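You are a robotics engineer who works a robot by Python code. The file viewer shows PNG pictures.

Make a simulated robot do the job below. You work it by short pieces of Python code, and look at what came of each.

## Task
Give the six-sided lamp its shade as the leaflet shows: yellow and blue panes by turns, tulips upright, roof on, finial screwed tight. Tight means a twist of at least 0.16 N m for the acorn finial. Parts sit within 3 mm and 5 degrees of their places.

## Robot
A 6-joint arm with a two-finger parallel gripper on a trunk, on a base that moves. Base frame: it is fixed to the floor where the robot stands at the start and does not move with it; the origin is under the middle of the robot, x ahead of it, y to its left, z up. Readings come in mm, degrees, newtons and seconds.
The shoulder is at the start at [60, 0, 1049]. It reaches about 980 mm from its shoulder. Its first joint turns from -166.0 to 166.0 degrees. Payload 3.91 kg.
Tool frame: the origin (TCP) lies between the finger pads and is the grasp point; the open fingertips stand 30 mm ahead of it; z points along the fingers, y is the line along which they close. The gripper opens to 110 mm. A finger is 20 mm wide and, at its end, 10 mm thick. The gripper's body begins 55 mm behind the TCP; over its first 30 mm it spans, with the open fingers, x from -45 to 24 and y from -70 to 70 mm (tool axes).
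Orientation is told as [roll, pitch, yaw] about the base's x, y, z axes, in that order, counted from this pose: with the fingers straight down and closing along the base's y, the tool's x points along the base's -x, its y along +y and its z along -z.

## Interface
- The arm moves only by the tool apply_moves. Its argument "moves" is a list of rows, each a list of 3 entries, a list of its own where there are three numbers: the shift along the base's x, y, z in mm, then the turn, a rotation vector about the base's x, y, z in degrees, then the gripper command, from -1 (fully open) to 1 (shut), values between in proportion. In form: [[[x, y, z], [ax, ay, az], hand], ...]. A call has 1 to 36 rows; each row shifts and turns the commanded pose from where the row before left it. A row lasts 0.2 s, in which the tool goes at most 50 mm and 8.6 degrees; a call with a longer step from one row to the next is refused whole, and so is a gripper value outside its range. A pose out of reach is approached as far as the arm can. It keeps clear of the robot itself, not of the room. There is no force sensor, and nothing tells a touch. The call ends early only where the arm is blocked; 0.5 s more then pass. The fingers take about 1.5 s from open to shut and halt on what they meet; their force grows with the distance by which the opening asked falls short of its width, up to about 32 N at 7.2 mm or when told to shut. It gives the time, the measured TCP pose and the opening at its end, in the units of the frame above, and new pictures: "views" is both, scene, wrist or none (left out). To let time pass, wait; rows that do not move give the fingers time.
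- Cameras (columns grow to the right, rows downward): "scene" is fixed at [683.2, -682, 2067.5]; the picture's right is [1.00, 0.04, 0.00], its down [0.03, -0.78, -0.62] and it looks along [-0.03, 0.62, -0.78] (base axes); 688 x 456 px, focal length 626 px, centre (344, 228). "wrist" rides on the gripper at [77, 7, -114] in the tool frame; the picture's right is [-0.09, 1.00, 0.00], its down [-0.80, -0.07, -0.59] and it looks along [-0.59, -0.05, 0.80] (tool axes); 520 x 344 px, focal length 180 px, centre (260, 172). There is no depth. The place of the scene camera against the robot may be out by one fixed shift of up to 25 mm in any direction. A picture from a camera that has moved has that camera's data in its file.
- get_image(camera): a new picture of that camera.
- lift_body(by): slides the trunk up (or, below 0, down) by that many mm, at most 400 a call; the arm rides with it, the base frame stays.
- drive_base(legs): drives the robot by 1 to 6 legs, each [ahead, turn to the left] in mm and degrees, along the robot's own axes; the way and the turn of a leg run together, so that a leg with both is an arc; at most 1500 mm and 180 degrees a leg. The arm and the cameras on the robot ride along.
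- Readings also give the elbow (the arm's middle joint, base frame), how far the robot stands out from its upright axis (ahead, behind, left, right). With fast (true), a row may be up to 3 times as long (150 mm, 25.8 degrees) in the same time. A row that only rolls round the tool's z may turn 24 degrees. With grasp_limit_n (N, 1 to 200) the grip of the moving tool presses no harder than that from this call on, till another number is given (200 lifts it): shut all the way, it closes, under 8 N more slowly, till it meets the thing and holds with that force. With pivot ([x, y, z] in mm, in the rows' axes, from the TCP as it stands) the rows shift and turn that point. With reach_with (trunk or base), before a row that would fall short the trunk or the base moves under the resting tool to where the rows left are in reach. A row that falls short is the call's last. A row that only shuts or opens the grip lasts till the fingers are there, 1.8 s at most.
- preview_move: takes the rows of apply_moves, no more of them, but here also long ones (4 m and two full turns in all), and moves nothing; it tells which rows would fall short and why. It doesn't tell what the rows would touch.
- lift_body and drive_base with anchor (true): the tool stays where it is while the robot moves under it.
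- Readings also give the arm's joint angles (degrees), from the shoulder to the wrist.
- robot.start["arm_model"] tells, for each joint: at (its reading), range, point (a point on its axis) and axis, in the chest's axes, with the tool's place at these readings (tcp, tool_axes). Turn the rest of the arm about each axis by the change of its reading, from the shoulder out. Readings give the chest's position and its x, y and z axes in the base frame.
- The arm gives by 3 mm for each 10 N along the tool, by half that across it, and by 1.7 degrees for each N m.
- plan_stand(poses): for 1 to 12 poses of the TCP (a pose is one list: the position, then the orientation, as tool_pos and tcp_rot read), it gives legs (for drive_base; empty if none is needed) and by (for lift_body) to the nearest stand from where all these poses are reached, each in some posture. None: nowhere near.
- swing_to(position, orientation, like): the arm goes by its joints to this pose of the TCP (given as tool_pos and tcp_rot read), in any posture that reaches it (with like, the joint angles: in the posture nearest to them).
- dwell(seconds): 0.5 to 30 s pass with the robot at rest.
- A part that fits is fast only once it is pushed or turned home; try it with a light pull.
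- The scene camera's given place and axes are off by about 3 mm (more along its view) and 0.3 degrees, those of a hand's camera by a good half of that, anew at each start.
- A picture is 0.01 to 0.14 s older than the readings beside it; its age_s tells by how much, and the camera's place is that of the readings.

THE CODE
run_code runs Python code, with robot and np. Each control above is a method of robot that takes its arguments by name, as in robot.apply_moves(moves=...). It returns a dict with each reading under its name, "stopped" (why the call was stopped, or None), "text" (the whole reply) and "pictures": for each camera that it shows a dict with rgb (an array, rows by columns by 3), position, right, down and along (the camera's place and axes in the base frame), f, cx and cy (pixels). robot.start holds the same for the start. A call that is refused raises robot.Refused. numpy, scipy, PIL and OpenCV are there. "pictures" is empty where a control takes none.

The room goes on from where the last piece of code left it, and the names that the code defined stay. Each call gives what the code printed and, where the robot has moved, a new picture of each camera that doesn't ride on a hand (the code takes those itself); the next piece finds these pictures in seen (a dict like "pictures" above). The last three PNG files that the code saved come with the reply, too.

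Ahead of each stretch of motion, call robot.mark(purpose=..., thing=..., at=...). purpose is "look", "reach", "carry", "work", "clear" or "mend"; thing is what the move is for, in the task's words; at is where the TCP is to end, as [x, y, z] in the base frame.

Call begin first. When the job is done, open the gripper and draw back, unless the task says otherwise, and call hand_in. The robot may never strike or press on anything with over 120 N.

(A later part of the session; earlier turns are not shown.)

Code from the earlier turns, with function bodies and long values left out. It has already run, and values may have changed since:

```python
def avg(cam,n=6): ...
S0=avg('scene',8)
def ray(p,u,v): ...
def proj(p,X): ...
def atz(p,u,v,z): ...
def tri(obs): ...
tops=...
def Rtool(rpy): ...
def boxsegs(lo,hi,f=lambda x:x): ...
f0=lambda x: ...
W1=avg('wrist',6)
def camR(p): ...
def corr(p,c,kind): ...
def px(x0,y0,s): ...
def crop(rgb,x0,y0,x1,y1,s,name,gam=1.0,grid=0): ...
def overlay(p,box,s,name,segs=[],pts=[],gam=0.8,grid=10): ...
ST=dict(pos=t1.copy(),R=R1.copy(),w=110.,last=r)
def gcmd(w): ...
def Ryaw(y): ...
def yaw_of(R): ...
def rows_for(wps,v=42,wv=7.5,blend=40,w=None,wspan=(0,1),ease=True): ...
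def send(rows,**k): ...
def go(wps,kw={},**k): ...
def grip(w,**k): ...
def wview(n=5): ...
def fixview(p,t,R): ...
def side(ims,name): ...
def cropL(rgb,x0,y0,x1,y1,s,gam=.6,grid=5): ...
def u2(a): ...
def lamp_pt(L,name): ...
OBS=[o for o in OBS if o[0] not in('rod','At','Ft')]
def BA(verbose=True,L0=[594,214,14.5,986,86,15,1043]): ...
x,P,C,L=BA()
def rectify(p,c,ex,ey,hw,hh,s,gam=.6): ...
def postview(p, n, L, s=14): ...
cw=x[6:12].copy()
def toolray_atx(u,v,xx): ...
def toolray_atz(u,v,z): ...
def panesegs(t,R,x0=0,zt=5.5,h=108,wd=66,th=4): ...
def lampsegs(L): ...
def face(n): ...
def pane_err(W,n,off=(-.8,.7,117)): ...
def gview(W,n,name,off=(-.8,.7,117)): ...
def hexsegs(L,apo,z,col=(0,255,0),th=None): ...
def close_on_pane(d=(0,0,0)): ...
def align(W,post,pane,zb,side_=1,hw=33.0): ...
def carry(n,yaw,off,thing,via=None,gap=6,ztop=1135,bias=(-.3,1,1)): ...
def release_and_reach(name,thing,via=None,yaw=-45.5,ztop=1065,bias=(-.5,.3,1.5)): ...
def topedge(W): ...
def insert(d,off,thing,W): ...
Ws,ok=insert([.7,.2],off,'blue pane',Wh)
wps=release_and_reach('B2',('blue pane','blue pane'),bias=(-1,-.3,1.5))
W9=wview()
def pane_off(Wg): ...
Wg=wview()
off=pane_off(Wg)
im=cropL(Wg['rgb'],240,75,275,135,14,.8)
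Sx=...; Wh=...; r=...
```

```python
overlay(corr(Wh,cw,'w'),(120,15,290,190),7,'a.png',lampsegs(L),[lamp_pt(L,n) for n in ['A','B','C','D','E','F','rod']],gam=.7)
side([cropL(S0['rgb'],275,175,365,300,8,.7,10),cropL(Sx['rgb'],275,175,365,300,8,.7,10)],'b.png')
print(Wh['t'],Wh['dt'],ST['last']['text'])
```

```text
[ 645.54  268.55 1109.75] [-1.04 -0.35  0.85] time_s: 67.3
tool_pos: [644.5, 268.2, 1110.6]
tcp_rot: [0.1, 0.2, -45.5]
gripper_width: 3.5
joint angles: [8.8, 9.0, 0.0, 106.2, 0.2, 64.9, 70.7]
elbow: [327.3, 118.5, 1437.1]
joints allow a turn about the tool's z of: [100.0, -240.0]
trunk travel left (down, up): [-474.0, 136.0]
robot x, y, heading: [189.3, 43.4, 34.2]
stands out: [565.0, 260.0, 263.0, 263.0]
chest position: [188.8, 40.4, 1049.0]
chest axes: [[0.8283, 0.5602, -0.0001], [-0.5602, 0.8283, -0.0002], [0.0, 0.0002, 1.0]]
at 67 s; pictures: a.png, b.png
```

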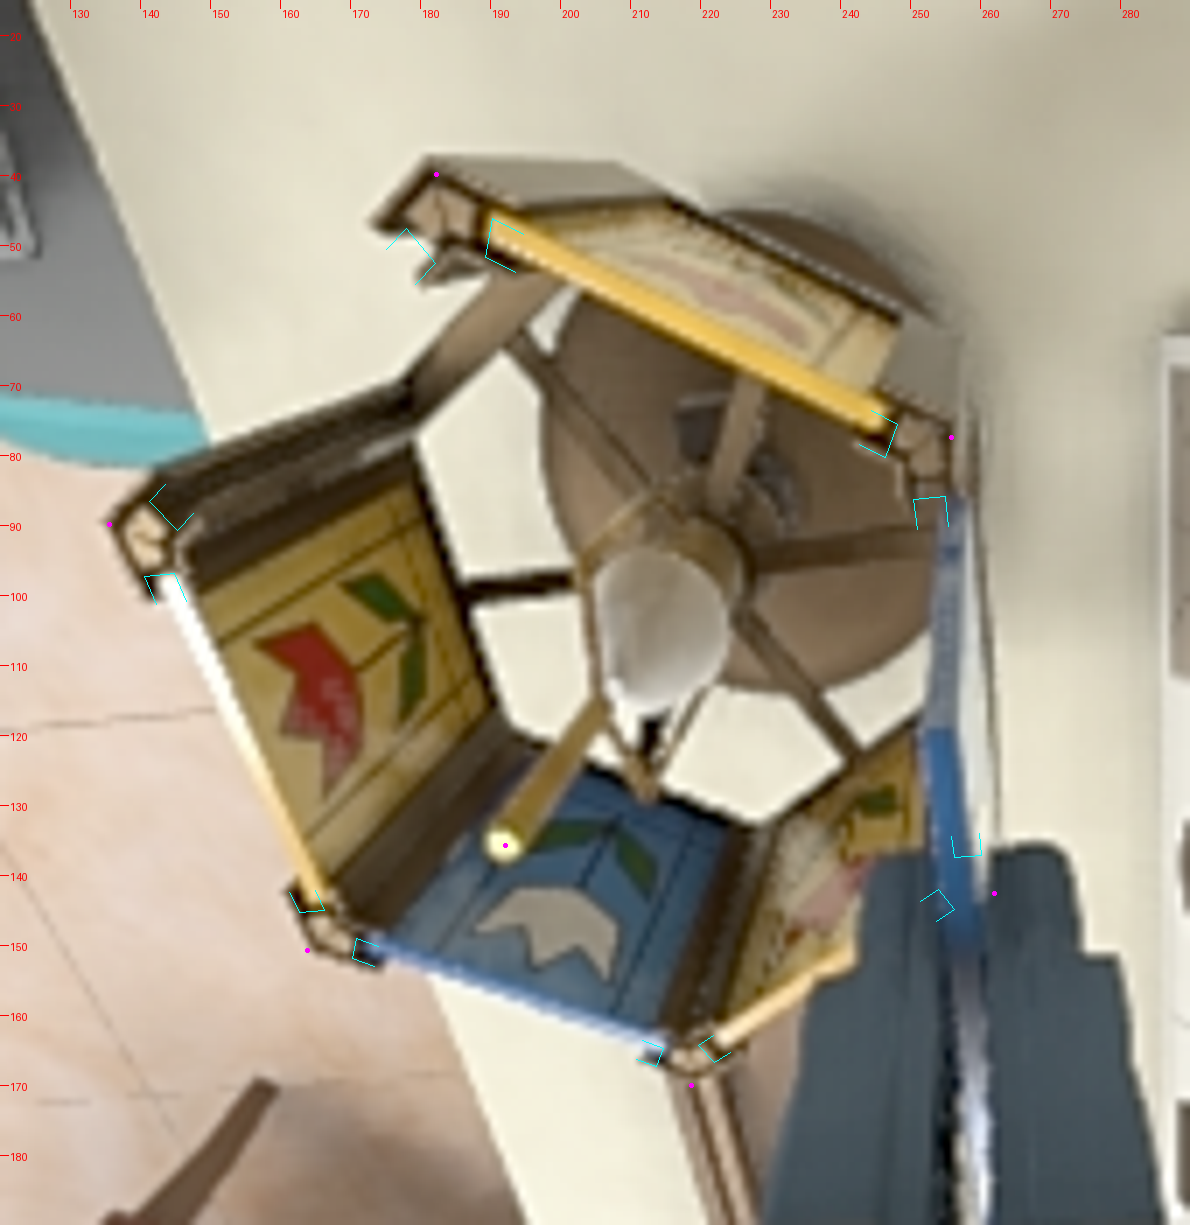

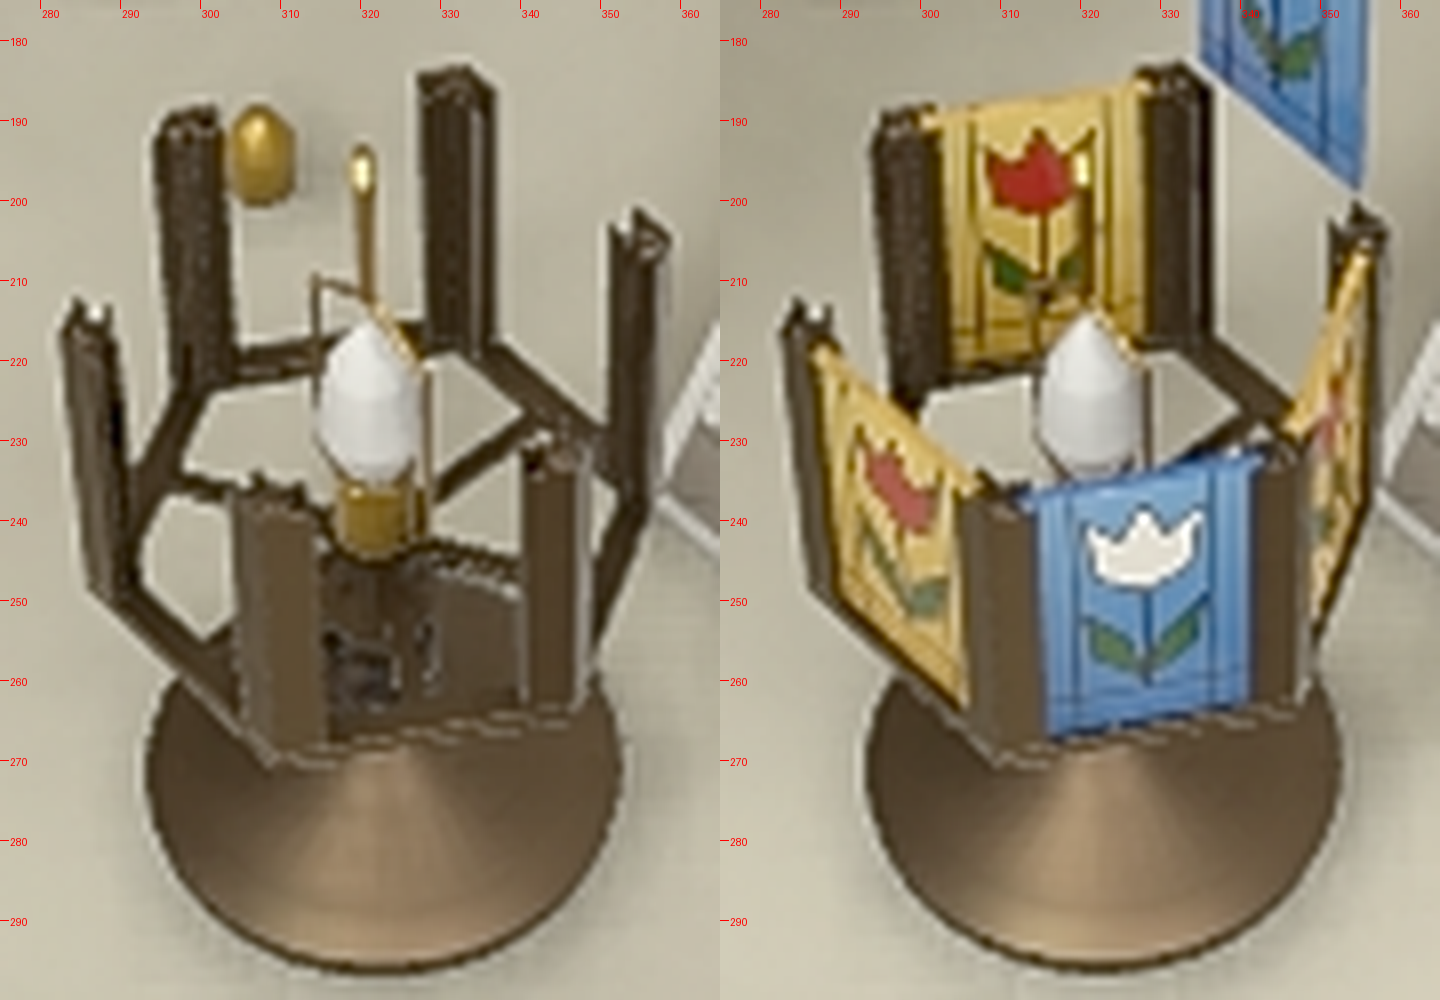

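```python
r=go([(ST['pos']+[-2.6,-3.3,-3],None)],v=3,ease=False)
Wh=wview(8); pane_err(Wh,44,off); Sx=avg('scene',5)
side([cropL(Wh['rgb'],240,65,275,135,14,.7),cropL(Sx['rgb'],315,150,370,215,14,.7)],'a.png')
```

```text
t 68.1 pos [642.4, 262.1, 1106.8] rot [0.1, 0.1, -45.5] w 3.5 j [9.1, 8.3, 0.0, 107.4, 0.1, 64.4, 70.4] stopped None
  err [3.16 0.89 0.18] [ 0.14 -0.   -0.1 ]
bottom err world [-1.34  0.    3.7 ] tool x,y [ 0.95 -0.95] yaw err 0.02 tilt [-0.07  0.1 ]
at 68 s; pictures: scene, a.png
```

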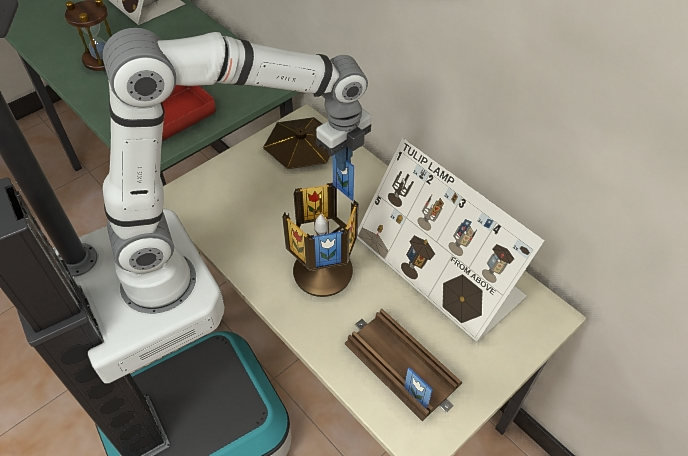

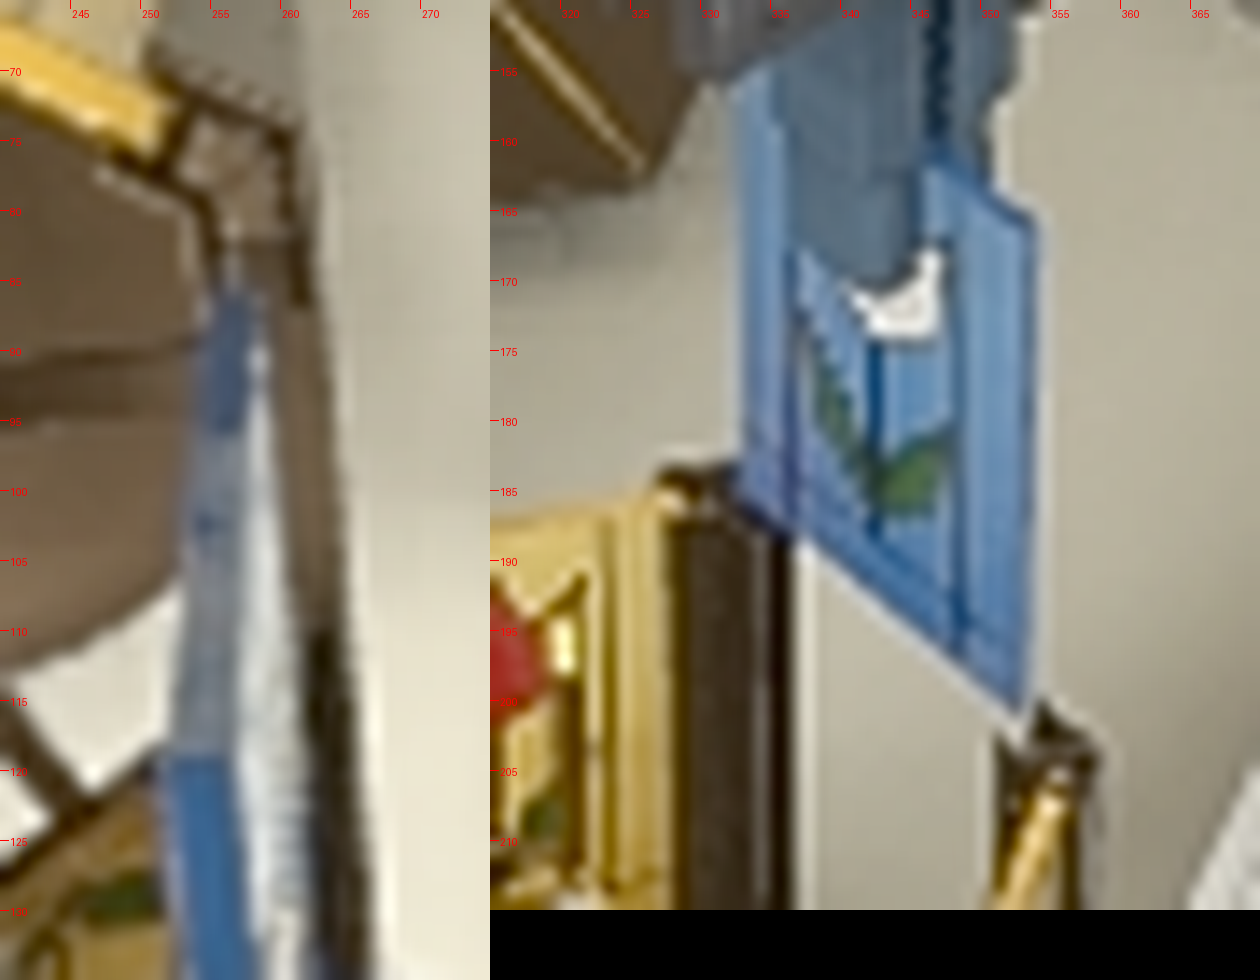

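```python
r=go([(ST['pos']+[.5,1.3,-1],None)],v=1.2,ease=False)
Wh=wview(8); pane_err(Wh,44,off); Sx=avg('scene',5)
side([cropL(Wh['rgb'],240,65,275,135,14,.7),cropL(Sx['rgb'],315,150,370,215,14,.7)],'a.png')
```

```text
t 68.8 pos [642.9, 264.6, 1104.5] rot [0.0, 0.1, -45.5] w 3.5 j [8.9, 8.5, 0.0, 107.5, 0.1, 64.1, 70.5] stopped None
  err [ 3.16  2.09 -1.12] [ 0.07  0.07 -0.1 ]
bottom err world [-0.49  2.53  1.81] tool x,y [2.15 1.43] yaw err 0.03 tilt [-0.07  0.08]
at 69 s; pictures: scene, a.png
```

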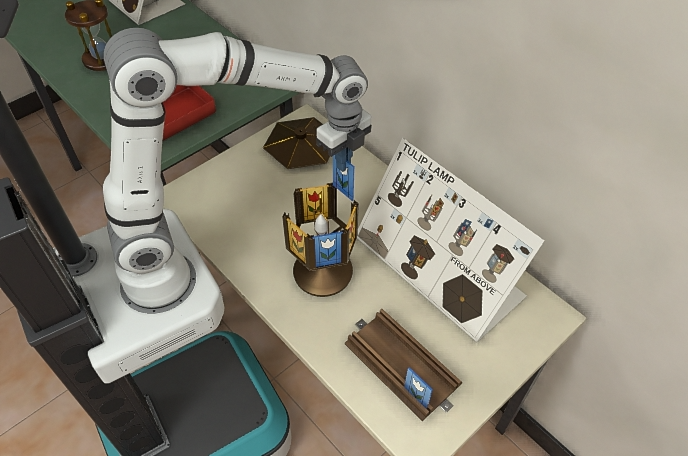

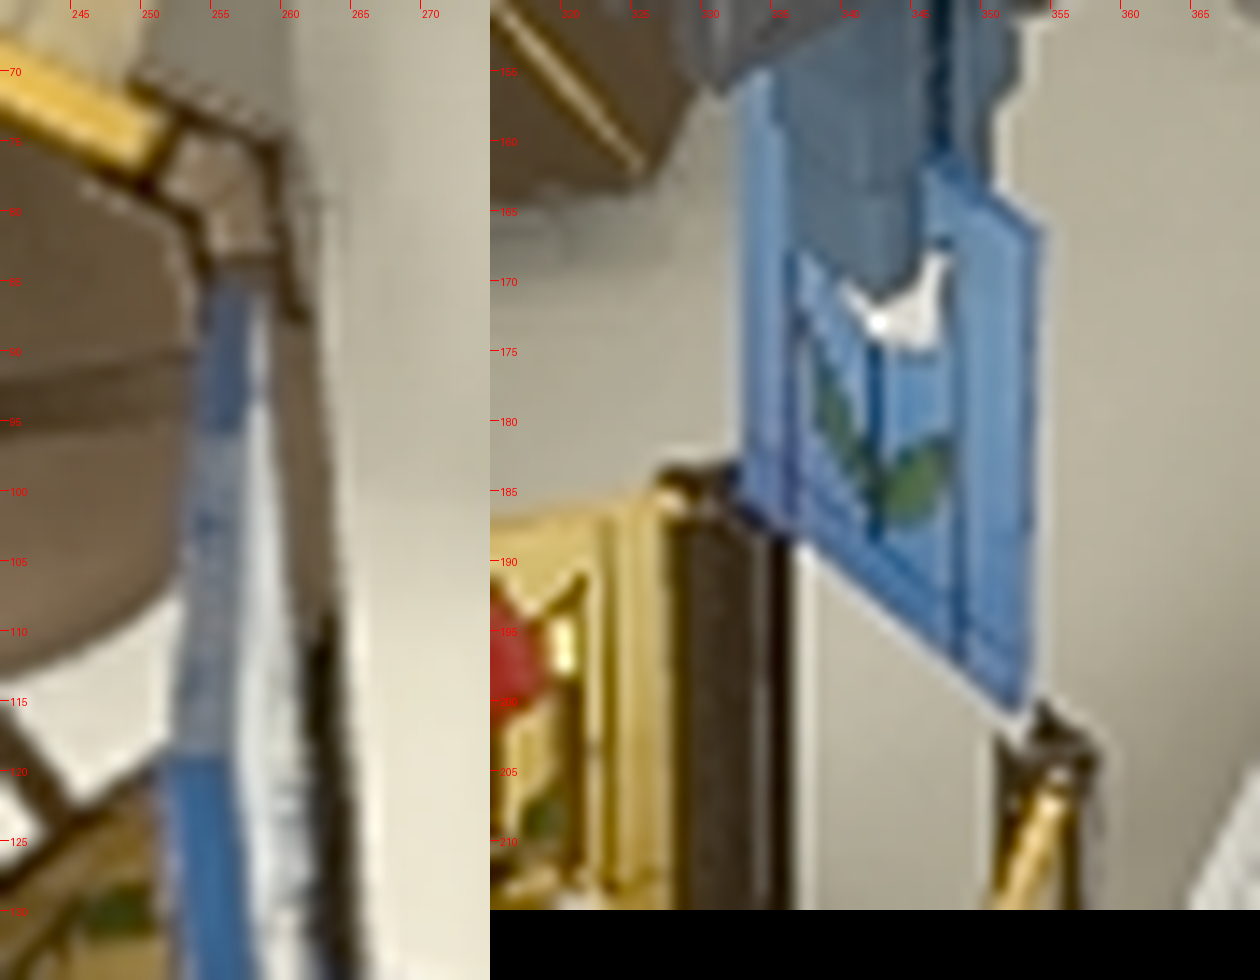

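```python
Ws,ok=insert([.55,.8],off,'blue pane',Wh); Sx=avg('scene',4)
side([cropL(Ws['rgb'],235,85,285,155,12,.8),cropL(Sx['rgb'],300,170,365,250,10,.8)],'a.png')
```

```text
t 69.7 pos [642.8, 263.6, 1096.4] rot [0.1, 0.1, -45.5] w 3.5 j [8.9, 9.0, 0.0, 108.2, 0.1, 62.8, 70.5] stopped None
  err [2.51 0.29 0.59] [ 0.14 -0.   -0.1 ]
z err before/after -1.1899606050685634 0.7998722402451222 top edge 119 119
t 71.6 pos [643.6, 265.1, 988.7] rot [0.2, 0.1, -45.1] w 3.5 j [8.9, 16.7, 0.0, 116.8, 0.2, 46.4, 70.2] stopped None
  err [3.31 1.79 3.63] [ 0.21 -0.07  0.3 ]
pane bottom z 870.2820144382384
at 72 s; pictures: scene, a.png
```

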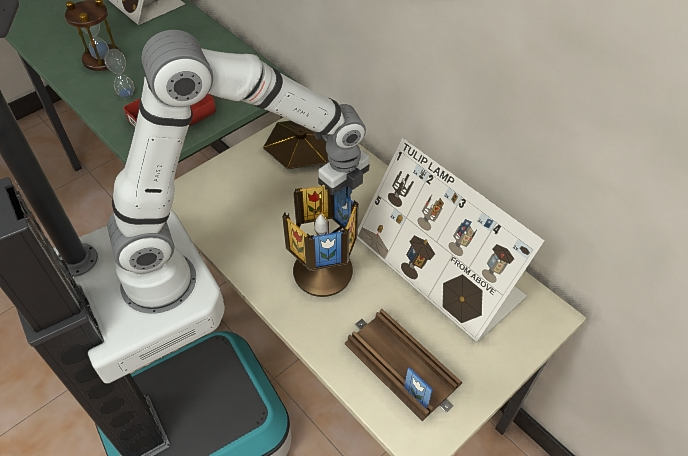

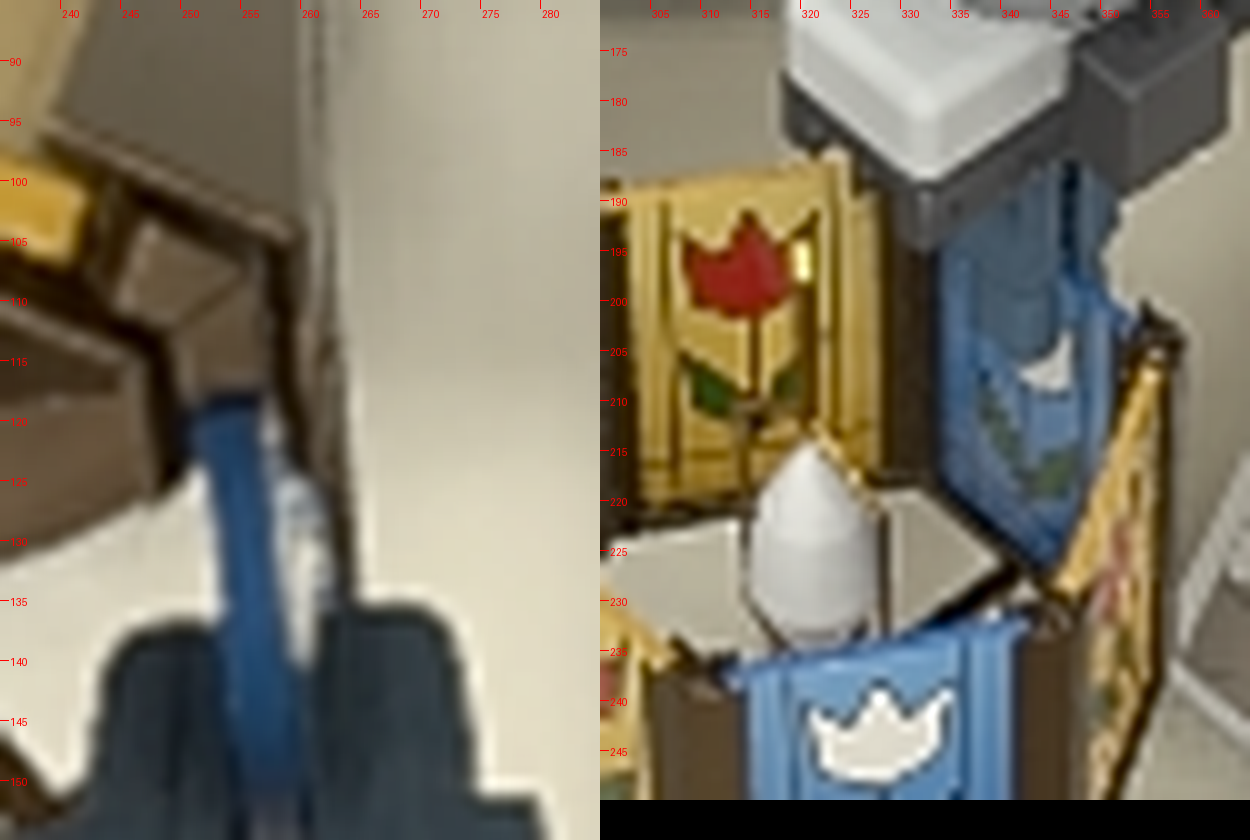

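```python
wps=release_and_reach('B3',('blue pane','blue pane'),bias=(-2.7,-1.3,1.2))
r=go(wps,blend=45)
W9=wview(); print(W9['t'])
overlay(corr(W9,cw,'w'),(200,20,310,200),6,'a.png',[],[P[n+e] for n in ['B3'] for e in 'lr'],gam=.8)
```

```text
t 72.2 pos [640.6, 263.2, 986.4] rot [0.2, 0.2, -45.6] w 21.5 j [8.9, 16.5, 0.0, 117.1, 0.3, 46.3, 70.6] stopped None
t 76.3 pos [816.8, -121.0, 863.0] rot [0.2, 0.0, -45.7] w 21.5 j [52.7, 46.5, 0.0, 87.3, 0.3, 46.2, 26.8] stopped None
  err [ 1.79 -1.8   1.8 ] [ 0.14 -0.14 -0.2 ]
[ 817.26 -120.06  862.91]
at 76 s; pictures: scene, a.png
```

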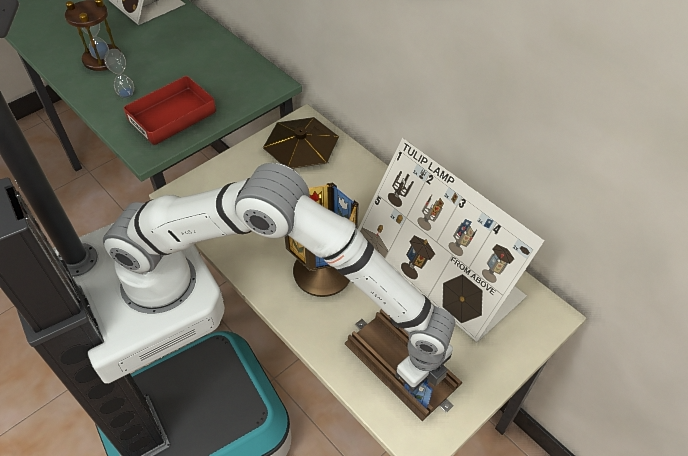

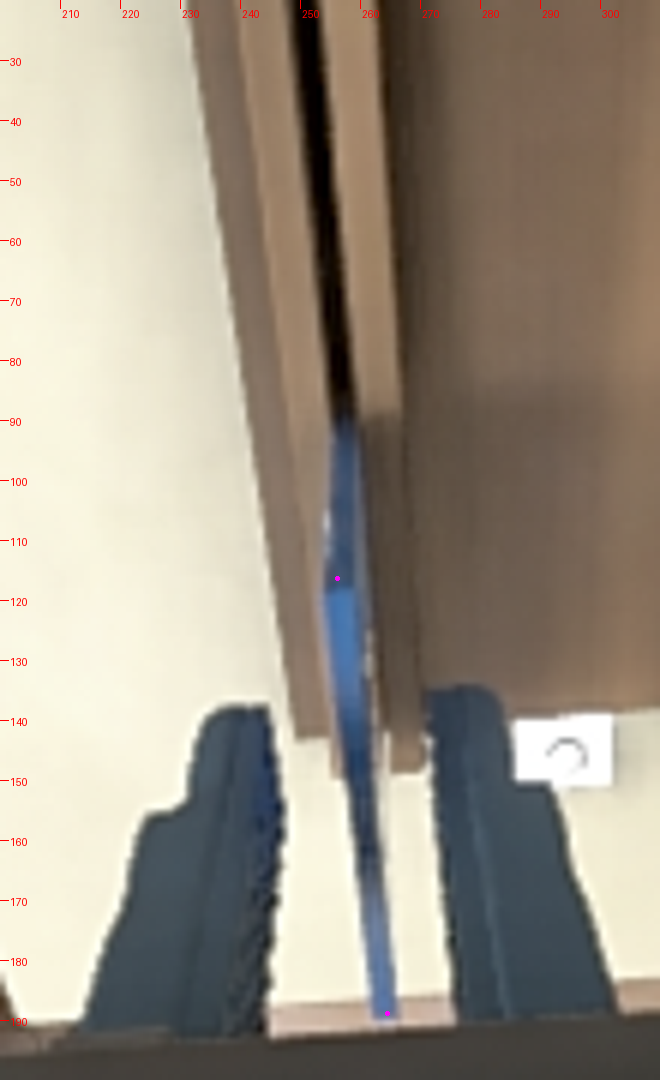

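```python
r=close_on_pane([.9,.9,-.5])
Wg=wview(); off=pane_off(Wg); print(off)
im=cropL(Wg['rgb'],240,75,275,135,14,.8)
if abs(off[0])<2.5 and 2.5<r['gripper_width']<5:
    r=carry(164,-105.4,off,'blue pane',via=[([545,135,1140],-95)],bias=(-1.8,0,1))
    Wh=wview(8); pane_err(Wh,164,off); gview(Wh,164,'a.png',off); Sx=avg('scene',5)
    side([im,cropL(Sx['rgb'],265,160,320,225,14,.7)],'b.png')
else: im.save('a.png')
```

```text
t 77.9 pos [817.9, -117.8, 863.0] rot [0.1, 0.1, -45.7] w 3.4 j [52.6, 46.6, 0.0, 87.0, 0.2, 46.5, 27.1] stopped None
top edge v 118.16969696969697 [32.76  0.66  7.32]
(np.float64(-0.43584171625119694), 0.2, np.float64(118.82321649625146))
19 every row is in reach
t 82.2 pos [524.9, 231.6, 1109.9] rot [0.3, 0.1, -105.5] w 3.5 j [5.1, -8.1, 0.0, 125.4, -0.1, 62.5, 134.4] stopped None
  err [-0.38 -1.21 -0.97] [ 0.02 -0.32 -0.1 ]
bottom err world [ 0.28 -0.49  5.69] tool x,y [-0.39  0.43] yaw err 0.0 tilt [0.34 0.02]
at 82 s; pictures: scene, a.png, b.png
```

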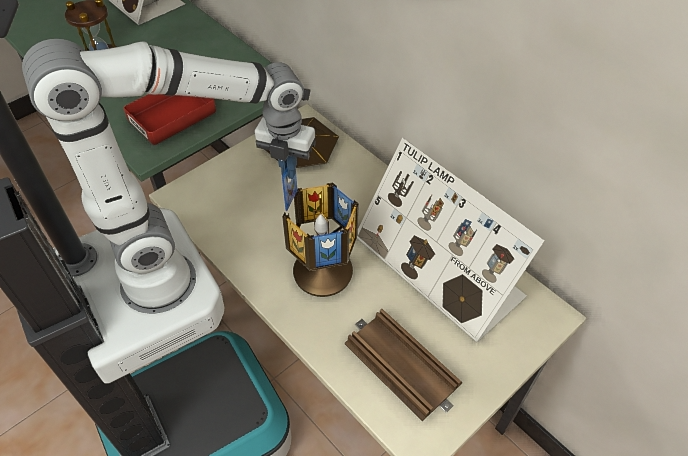

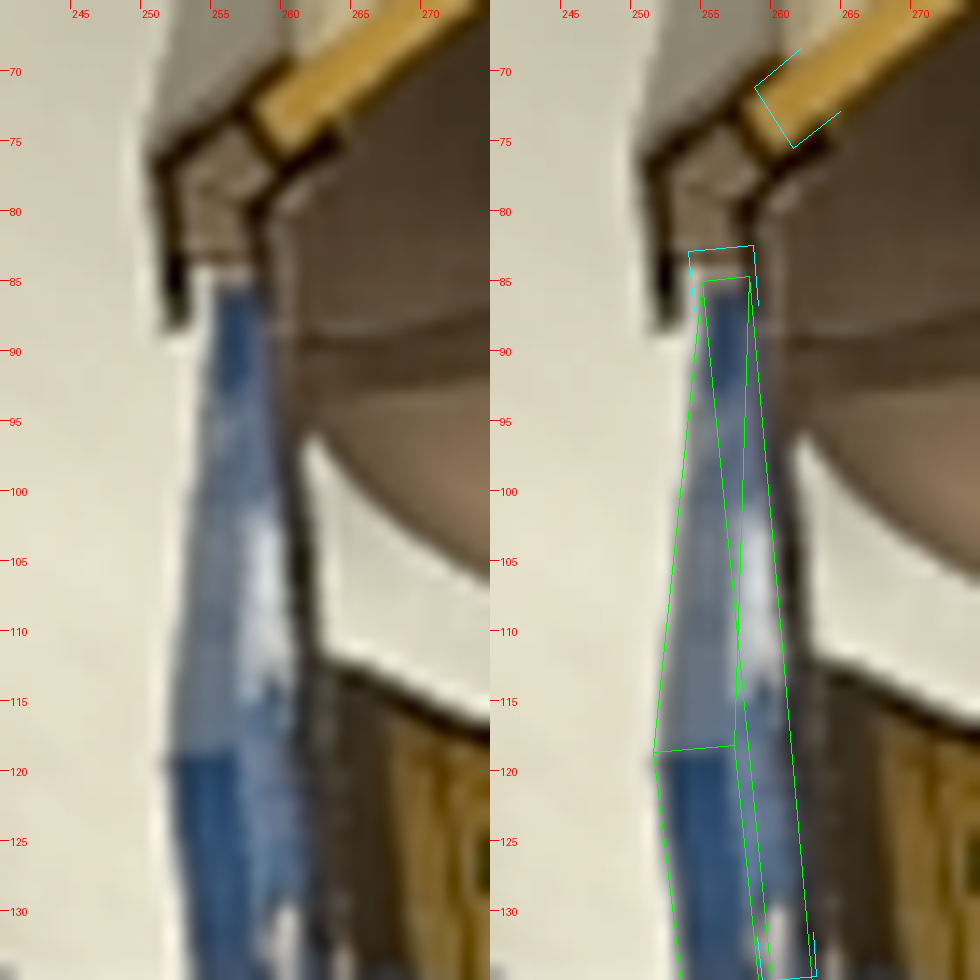

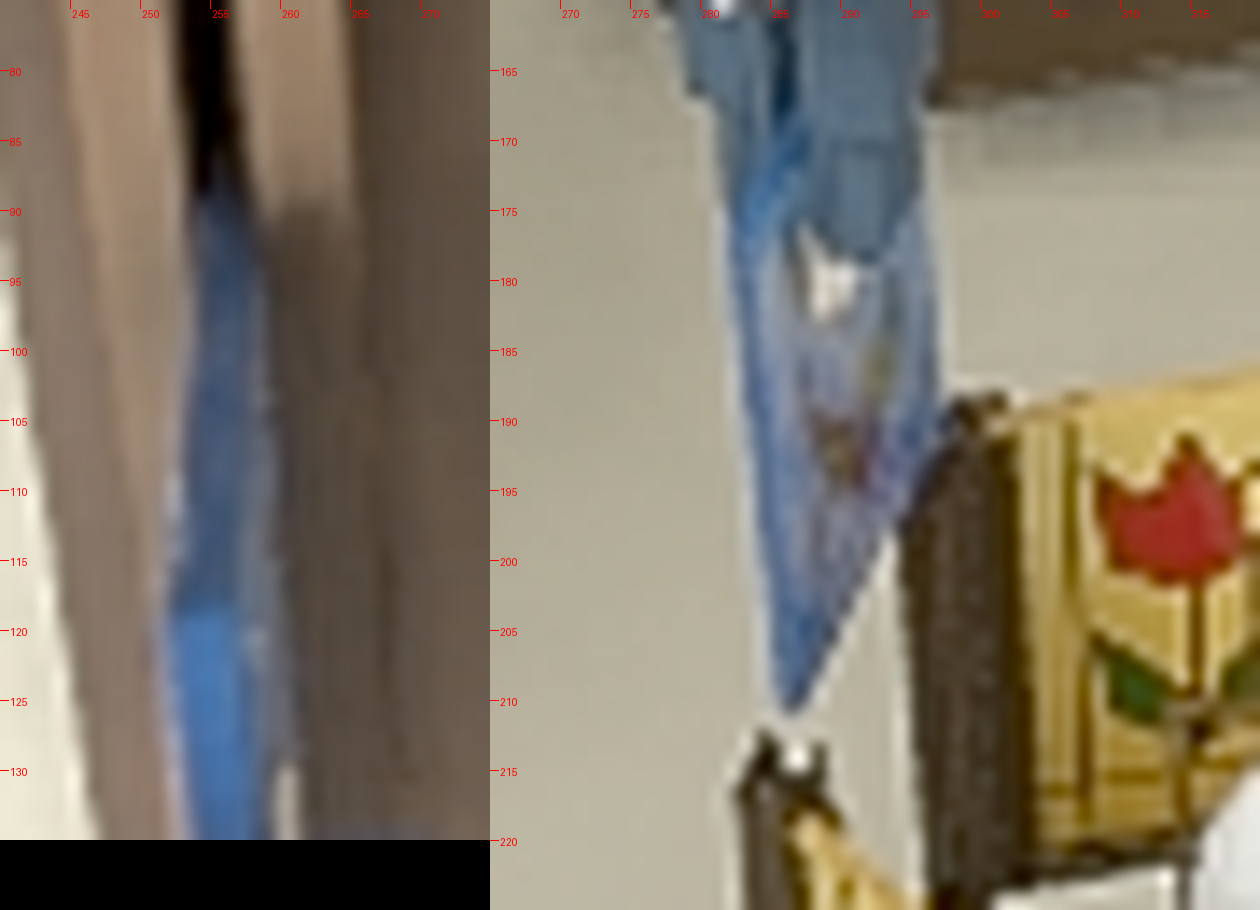

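```python
r=go([(ST['pos']+[-1.8,-.3,-3.5],None)],v=1.5,ease=False)
Wh=wview(8); pane_err(Wh,164,off); Sx=avg('scene',5)
side([cropL(Wh['rgb'],240,65,275,135,14,.7),cropL(Sx['rgb'],265,160,320,225,14,.7)],'a.png')
```

```text
t 83.0 pos [525.7, 232.3, 1105.0] rot [0.2, 0.1, -105.5] w 3.5 j [5.0, -8.0, 0.0, 125.8, -0.1, 62.0, 134.5] stopped None
  err [ 2.22 -0.21 -2.37] [ 0.04 -0.22 -0.1 ]
bottom err world [-0.42  0.01  0.89] tool x,y [-0.1  -0.41] yaw err 0.04 tilt [ 0.25 -0.02]
at 83 s; pictures: scene, a.png
```

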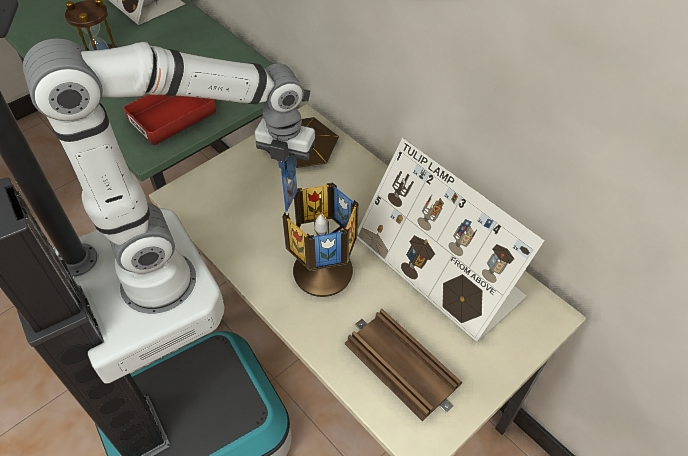

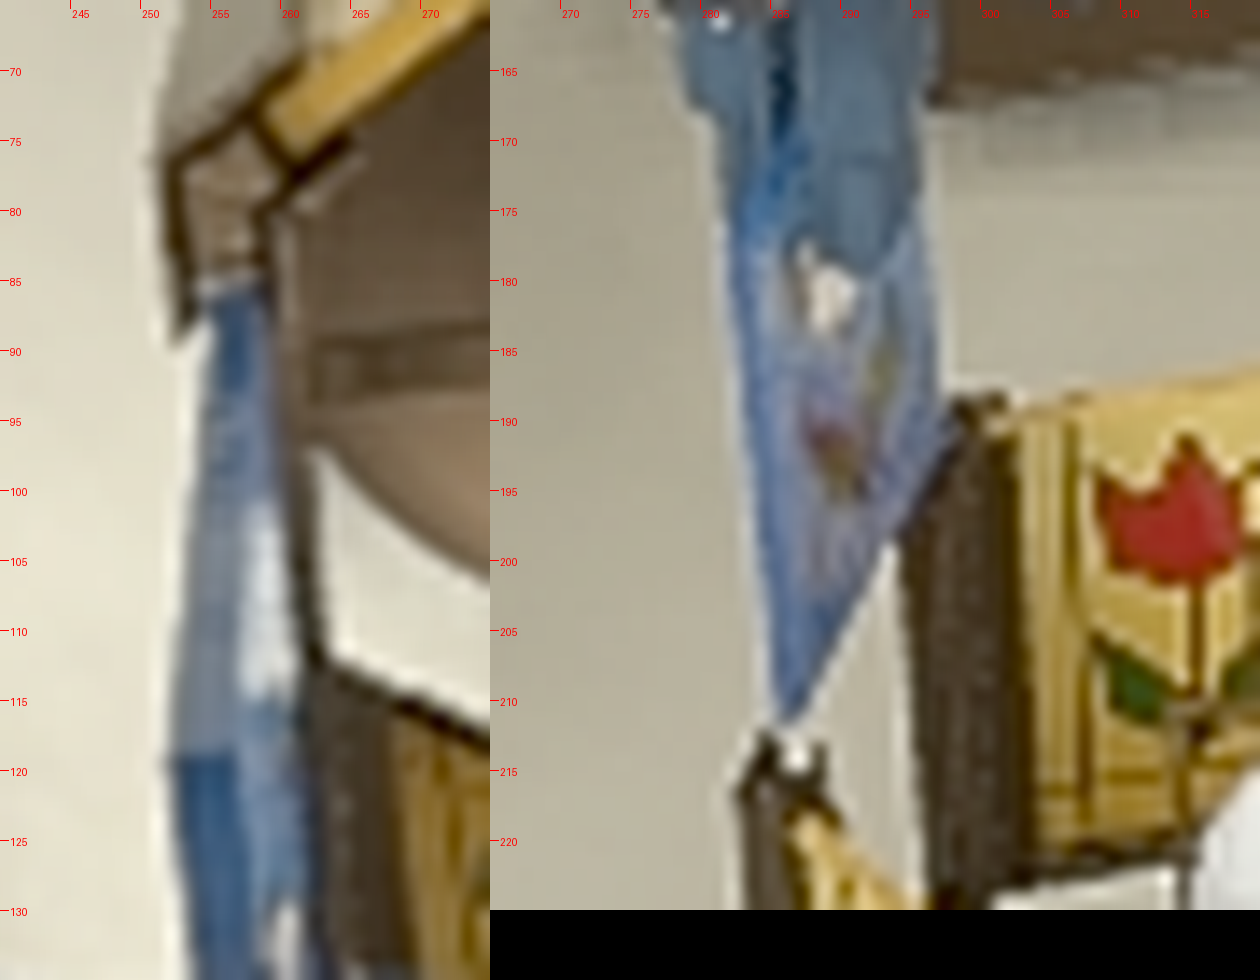

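```python
def insert(d,off,thing,W,yaw=None):
    zb=(W['t']+W['R']@np.array(off))[2]; e0=W['t'][2]-ST['pos'][2]
    p=ST['pos']+[d[0],d[1],0]; gap=zb-L[3]
    r=go([(p-[0,0,.3],yaw),(p-[0,0,gap+9],None)],v=4,blend=.5)
    W2_=wview(3); e1=W2_['t'][2]-ST['pos'][2]
    print('z err before/after',e0,e1,'top edge',topedge(W),topedge(W2_))
    if e1-e0>2.8 and e1>2.5 or abs(topedge(W)-topedge(W2_))>2:
        print('RESISTS'); return W2_,False
    zb=(W2_['t']+W2_['R']@np.array(off))[2]; drop=zb-871.3
    p=ST['pos']
    r=go([(p-[0,0,drop-10],None),(p-[0,0,drop+3],None)],v=18,blend=3)
    W3_=wview(5); print('pane bottom z',(W3_['t']+W3_['R']@np.array(off))[2])
    return W3_,True
Ws,ok=insert([-.6,0],off,'blue pane',Wh,yaw=-105.15); Sx=avg('scene',4)
side([cropL(Ws['rgb'],235,85,285,155,12,.8),cropL(Sx['rgb'],270,170,335,250,10,.8)],'a.png')
overlay(corr(Ws,cw,'w'),(200,0,480,200),5,'b.png',lampsegs(L),gam=.7)
```

```text
t 84.1 pos [525.4, 232.5, 1097.7] rot [0.3, 0.0, -105.5] w 3.5 j [4.9, -7.6, 0.0, 126.8, -0.2, 60.6, 134.7] stopped None
  err [ 2.52 -0.01  0.22] [-0.08 -0.29 -0.35]
z err before/after -2.611226352634276 -1.098596195880873 top edge 118 118
t 86.0 pos [525.6, 231.8, 989.0] rot [0.4, 0.1, -105.3] w 3.5 j [5.1, 2.1, 0.0, 136.5, -0.2, 41.1, 134.4] stopped None
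  err [ 2.72 -0.71  0.78] [-0.01 -0.41 -0.15]
pane bottom z 869.8210634454163
at 86 s; pictures: scene, a.png, b.png
```

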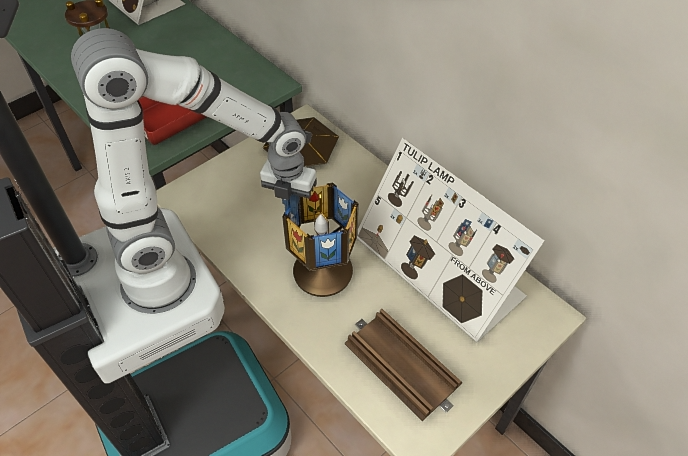

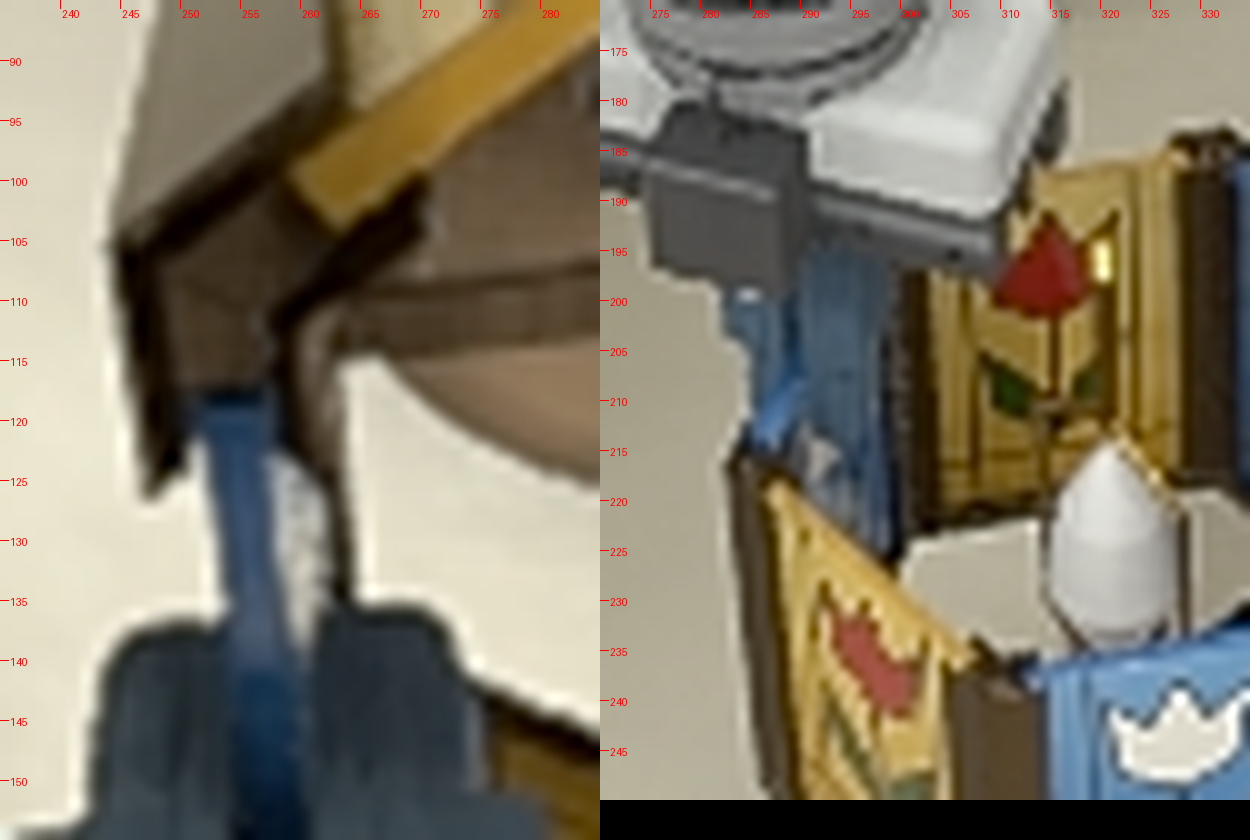

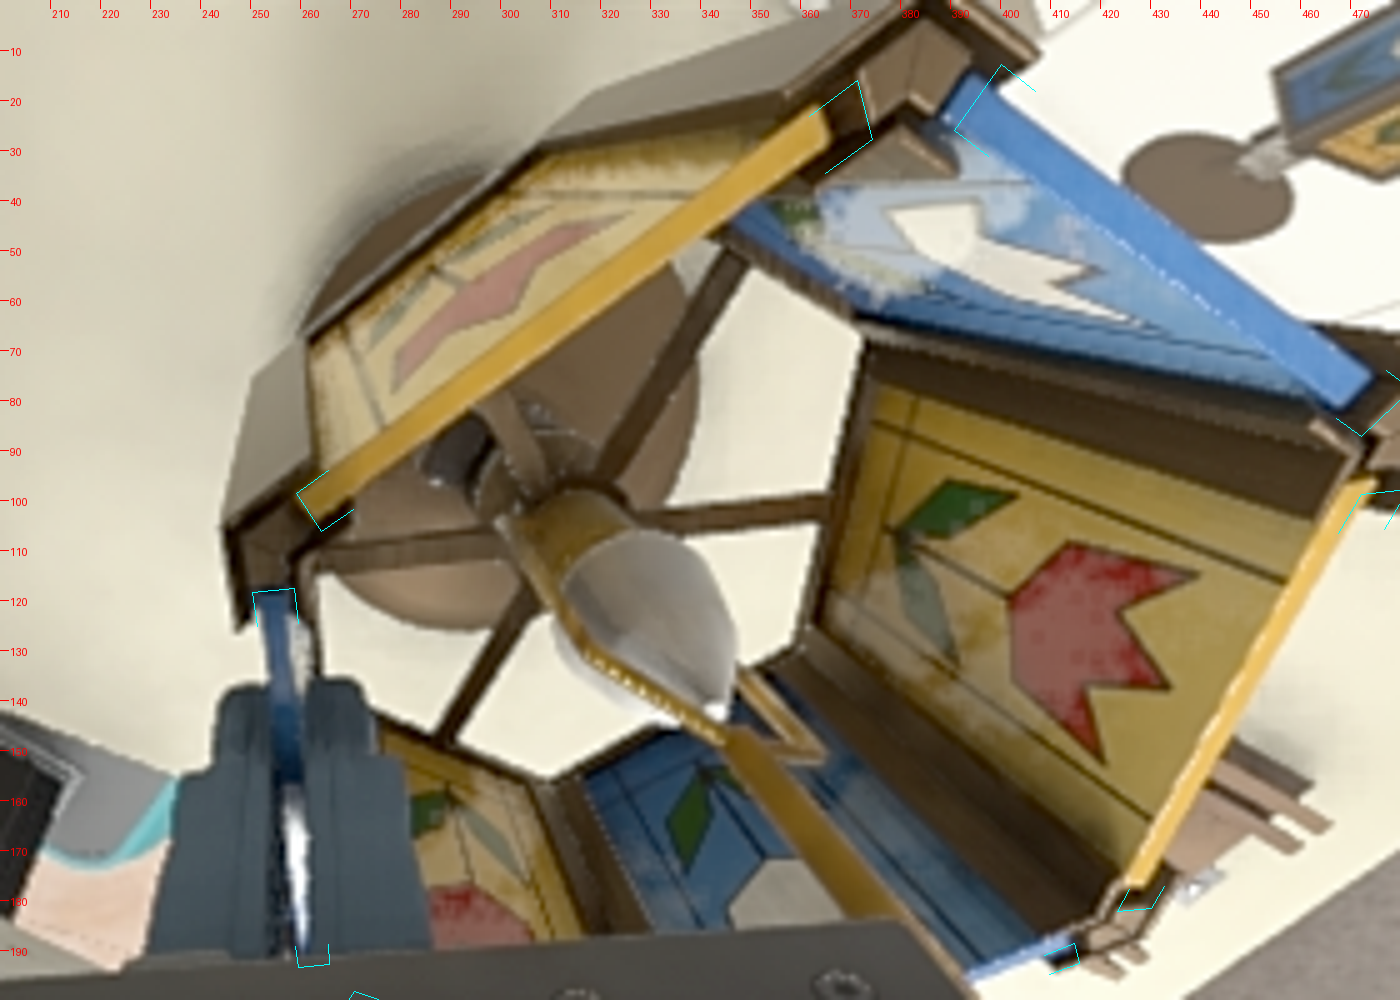

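```python
crop(W1['rgb'],410,75,520,170,11,'a.png',0.6,10)
Sc=C['S']
for z in (738,745,752):
    Q=np.array([atz(Sc,o[2],o[3],z) for o in OBS if o[1]=='S' and o[0] in('r1','r4','r5','r6')]+[atz(Sc,*px(255,105,9)(*q),z) for q in [(203,157),(528,110)]])
    c=Q.mean(0); print(z,c,np.linalg.norm(Q-c,axis=1),np.degrees(np.arctan2(Q[:,1]-c[1],Q[:,0]-c[0]))%60)
    o,d=ray(Sc,*px(255,105,9)(413,235)); s=(c[1]-o[1])/d[1]; print('  hole',o+s*d)
print(P['fin'],P['scr'],P['rk1'])
```

```text
738 [499.2  680.45 738.  ] [115.02 116.01 115.37 115.56 114.59 114.99] [13.86 14.44 14.8  14.02 14.3  15.19]
  hole [500.33 680.45 782.31]
745 [500.13 673.27 745.  ] [114.41 115.39 114.76 114.95 113.99 114.38] [13.86 14.44 14.8  14.02 14.3  15.19]
  hole [501.26 673.27 789.08]
752 [501.07 666.09 752.  ] [113.8  114.78 114.15 114.34 113.38 113.77] [13.86 14.44 14.8  14.02 14.3  15.19]
  hole [502.19 666.09 795.84]
[535.3  467.87 744.  ] [ 887.48 -126.09  737.05] [657.54  15.72 741.52]
at 86 s; pictures: a.png
```

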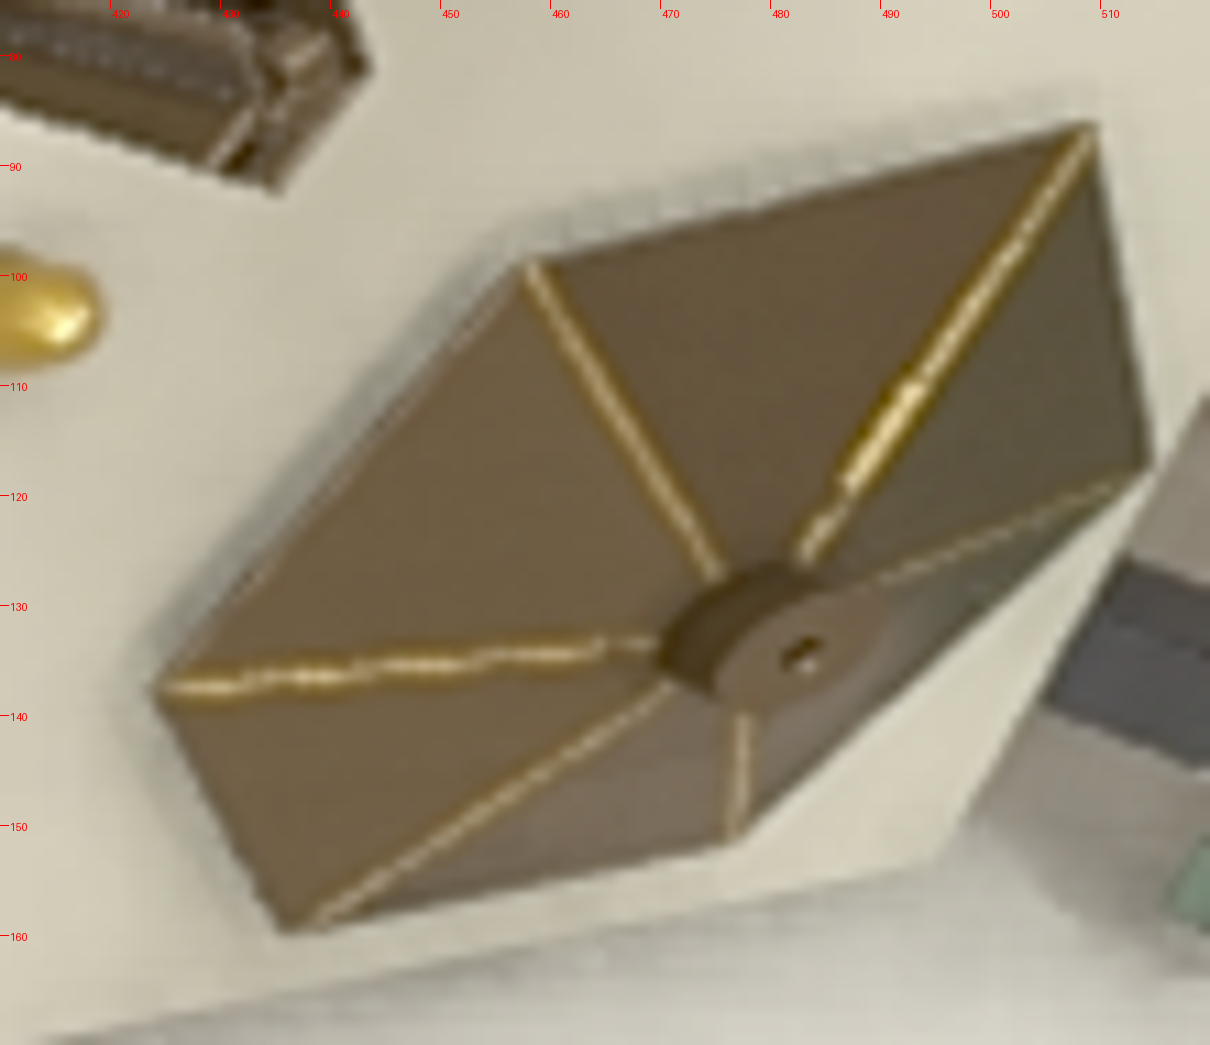

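```python
p=ST['pos'].copy()
robot.mark(purpose='clear',thing='blue pane',at=[p[0],p[1],1060])
ST['w']=22; ST['pos']=p+[0,0,1]; send([[[0,0,1],[0,0,0],gcmd(22)],[[0,0,0],[0,0,0],gcmd(22)]])
robot.mark(purpose='reach',thing='roof',at=[500,673,808])
wps=[([p[0],p[1],1065],None),([515,380,1060],-85),([498,660,930],-45.5),([498,673,870],None)]
rows,*_=rows_for(wps,blend=45,w=62,wspan=(.25,.8)); print(len(rows),robot.preview_move(moves=rows)['text'])
r=go(wps,blend=45,w=62,wspan=(.25,.8))
Wr=wview(8); Sr=avg('scene',6); print(Wr['t'],Wr['dt'])
crop(Wr['rgb'],0,0,520,344,2.5,'a.png',0.7,20)
crop(Wr['rgb'],170,20,350,200,7,'b.png',0.6,10)
crop(Sr['rgb'],250,70,360,180,9,'c.png',0.6,10)
```

```text
t 86.6 pos [524.0, 231.4, 989.3] rot [0.4, 0.1, -105.2] w 21.9 j [5.0, 1.9, 0.0, 136.6, -0.2, 41.1, 134.4] stopped None
16 every row is in reach
t 90.3 pos [500.7, 675.2, 869.0] rot [0.3, -0.1, -45.9] w 61.7 j [-32.5, 51.5, 0.0, 75.8, -0.2, 52.5, 112.5] stopped None
  err [ 2.7  2.2 -1. ] [ 0.14 -0.28 -0.4 ]
[500.85 675.47 868.73] [-0.15 -0.27  0.27]
at 90 s; pictures: scene, a.png, b.png, c.png
```

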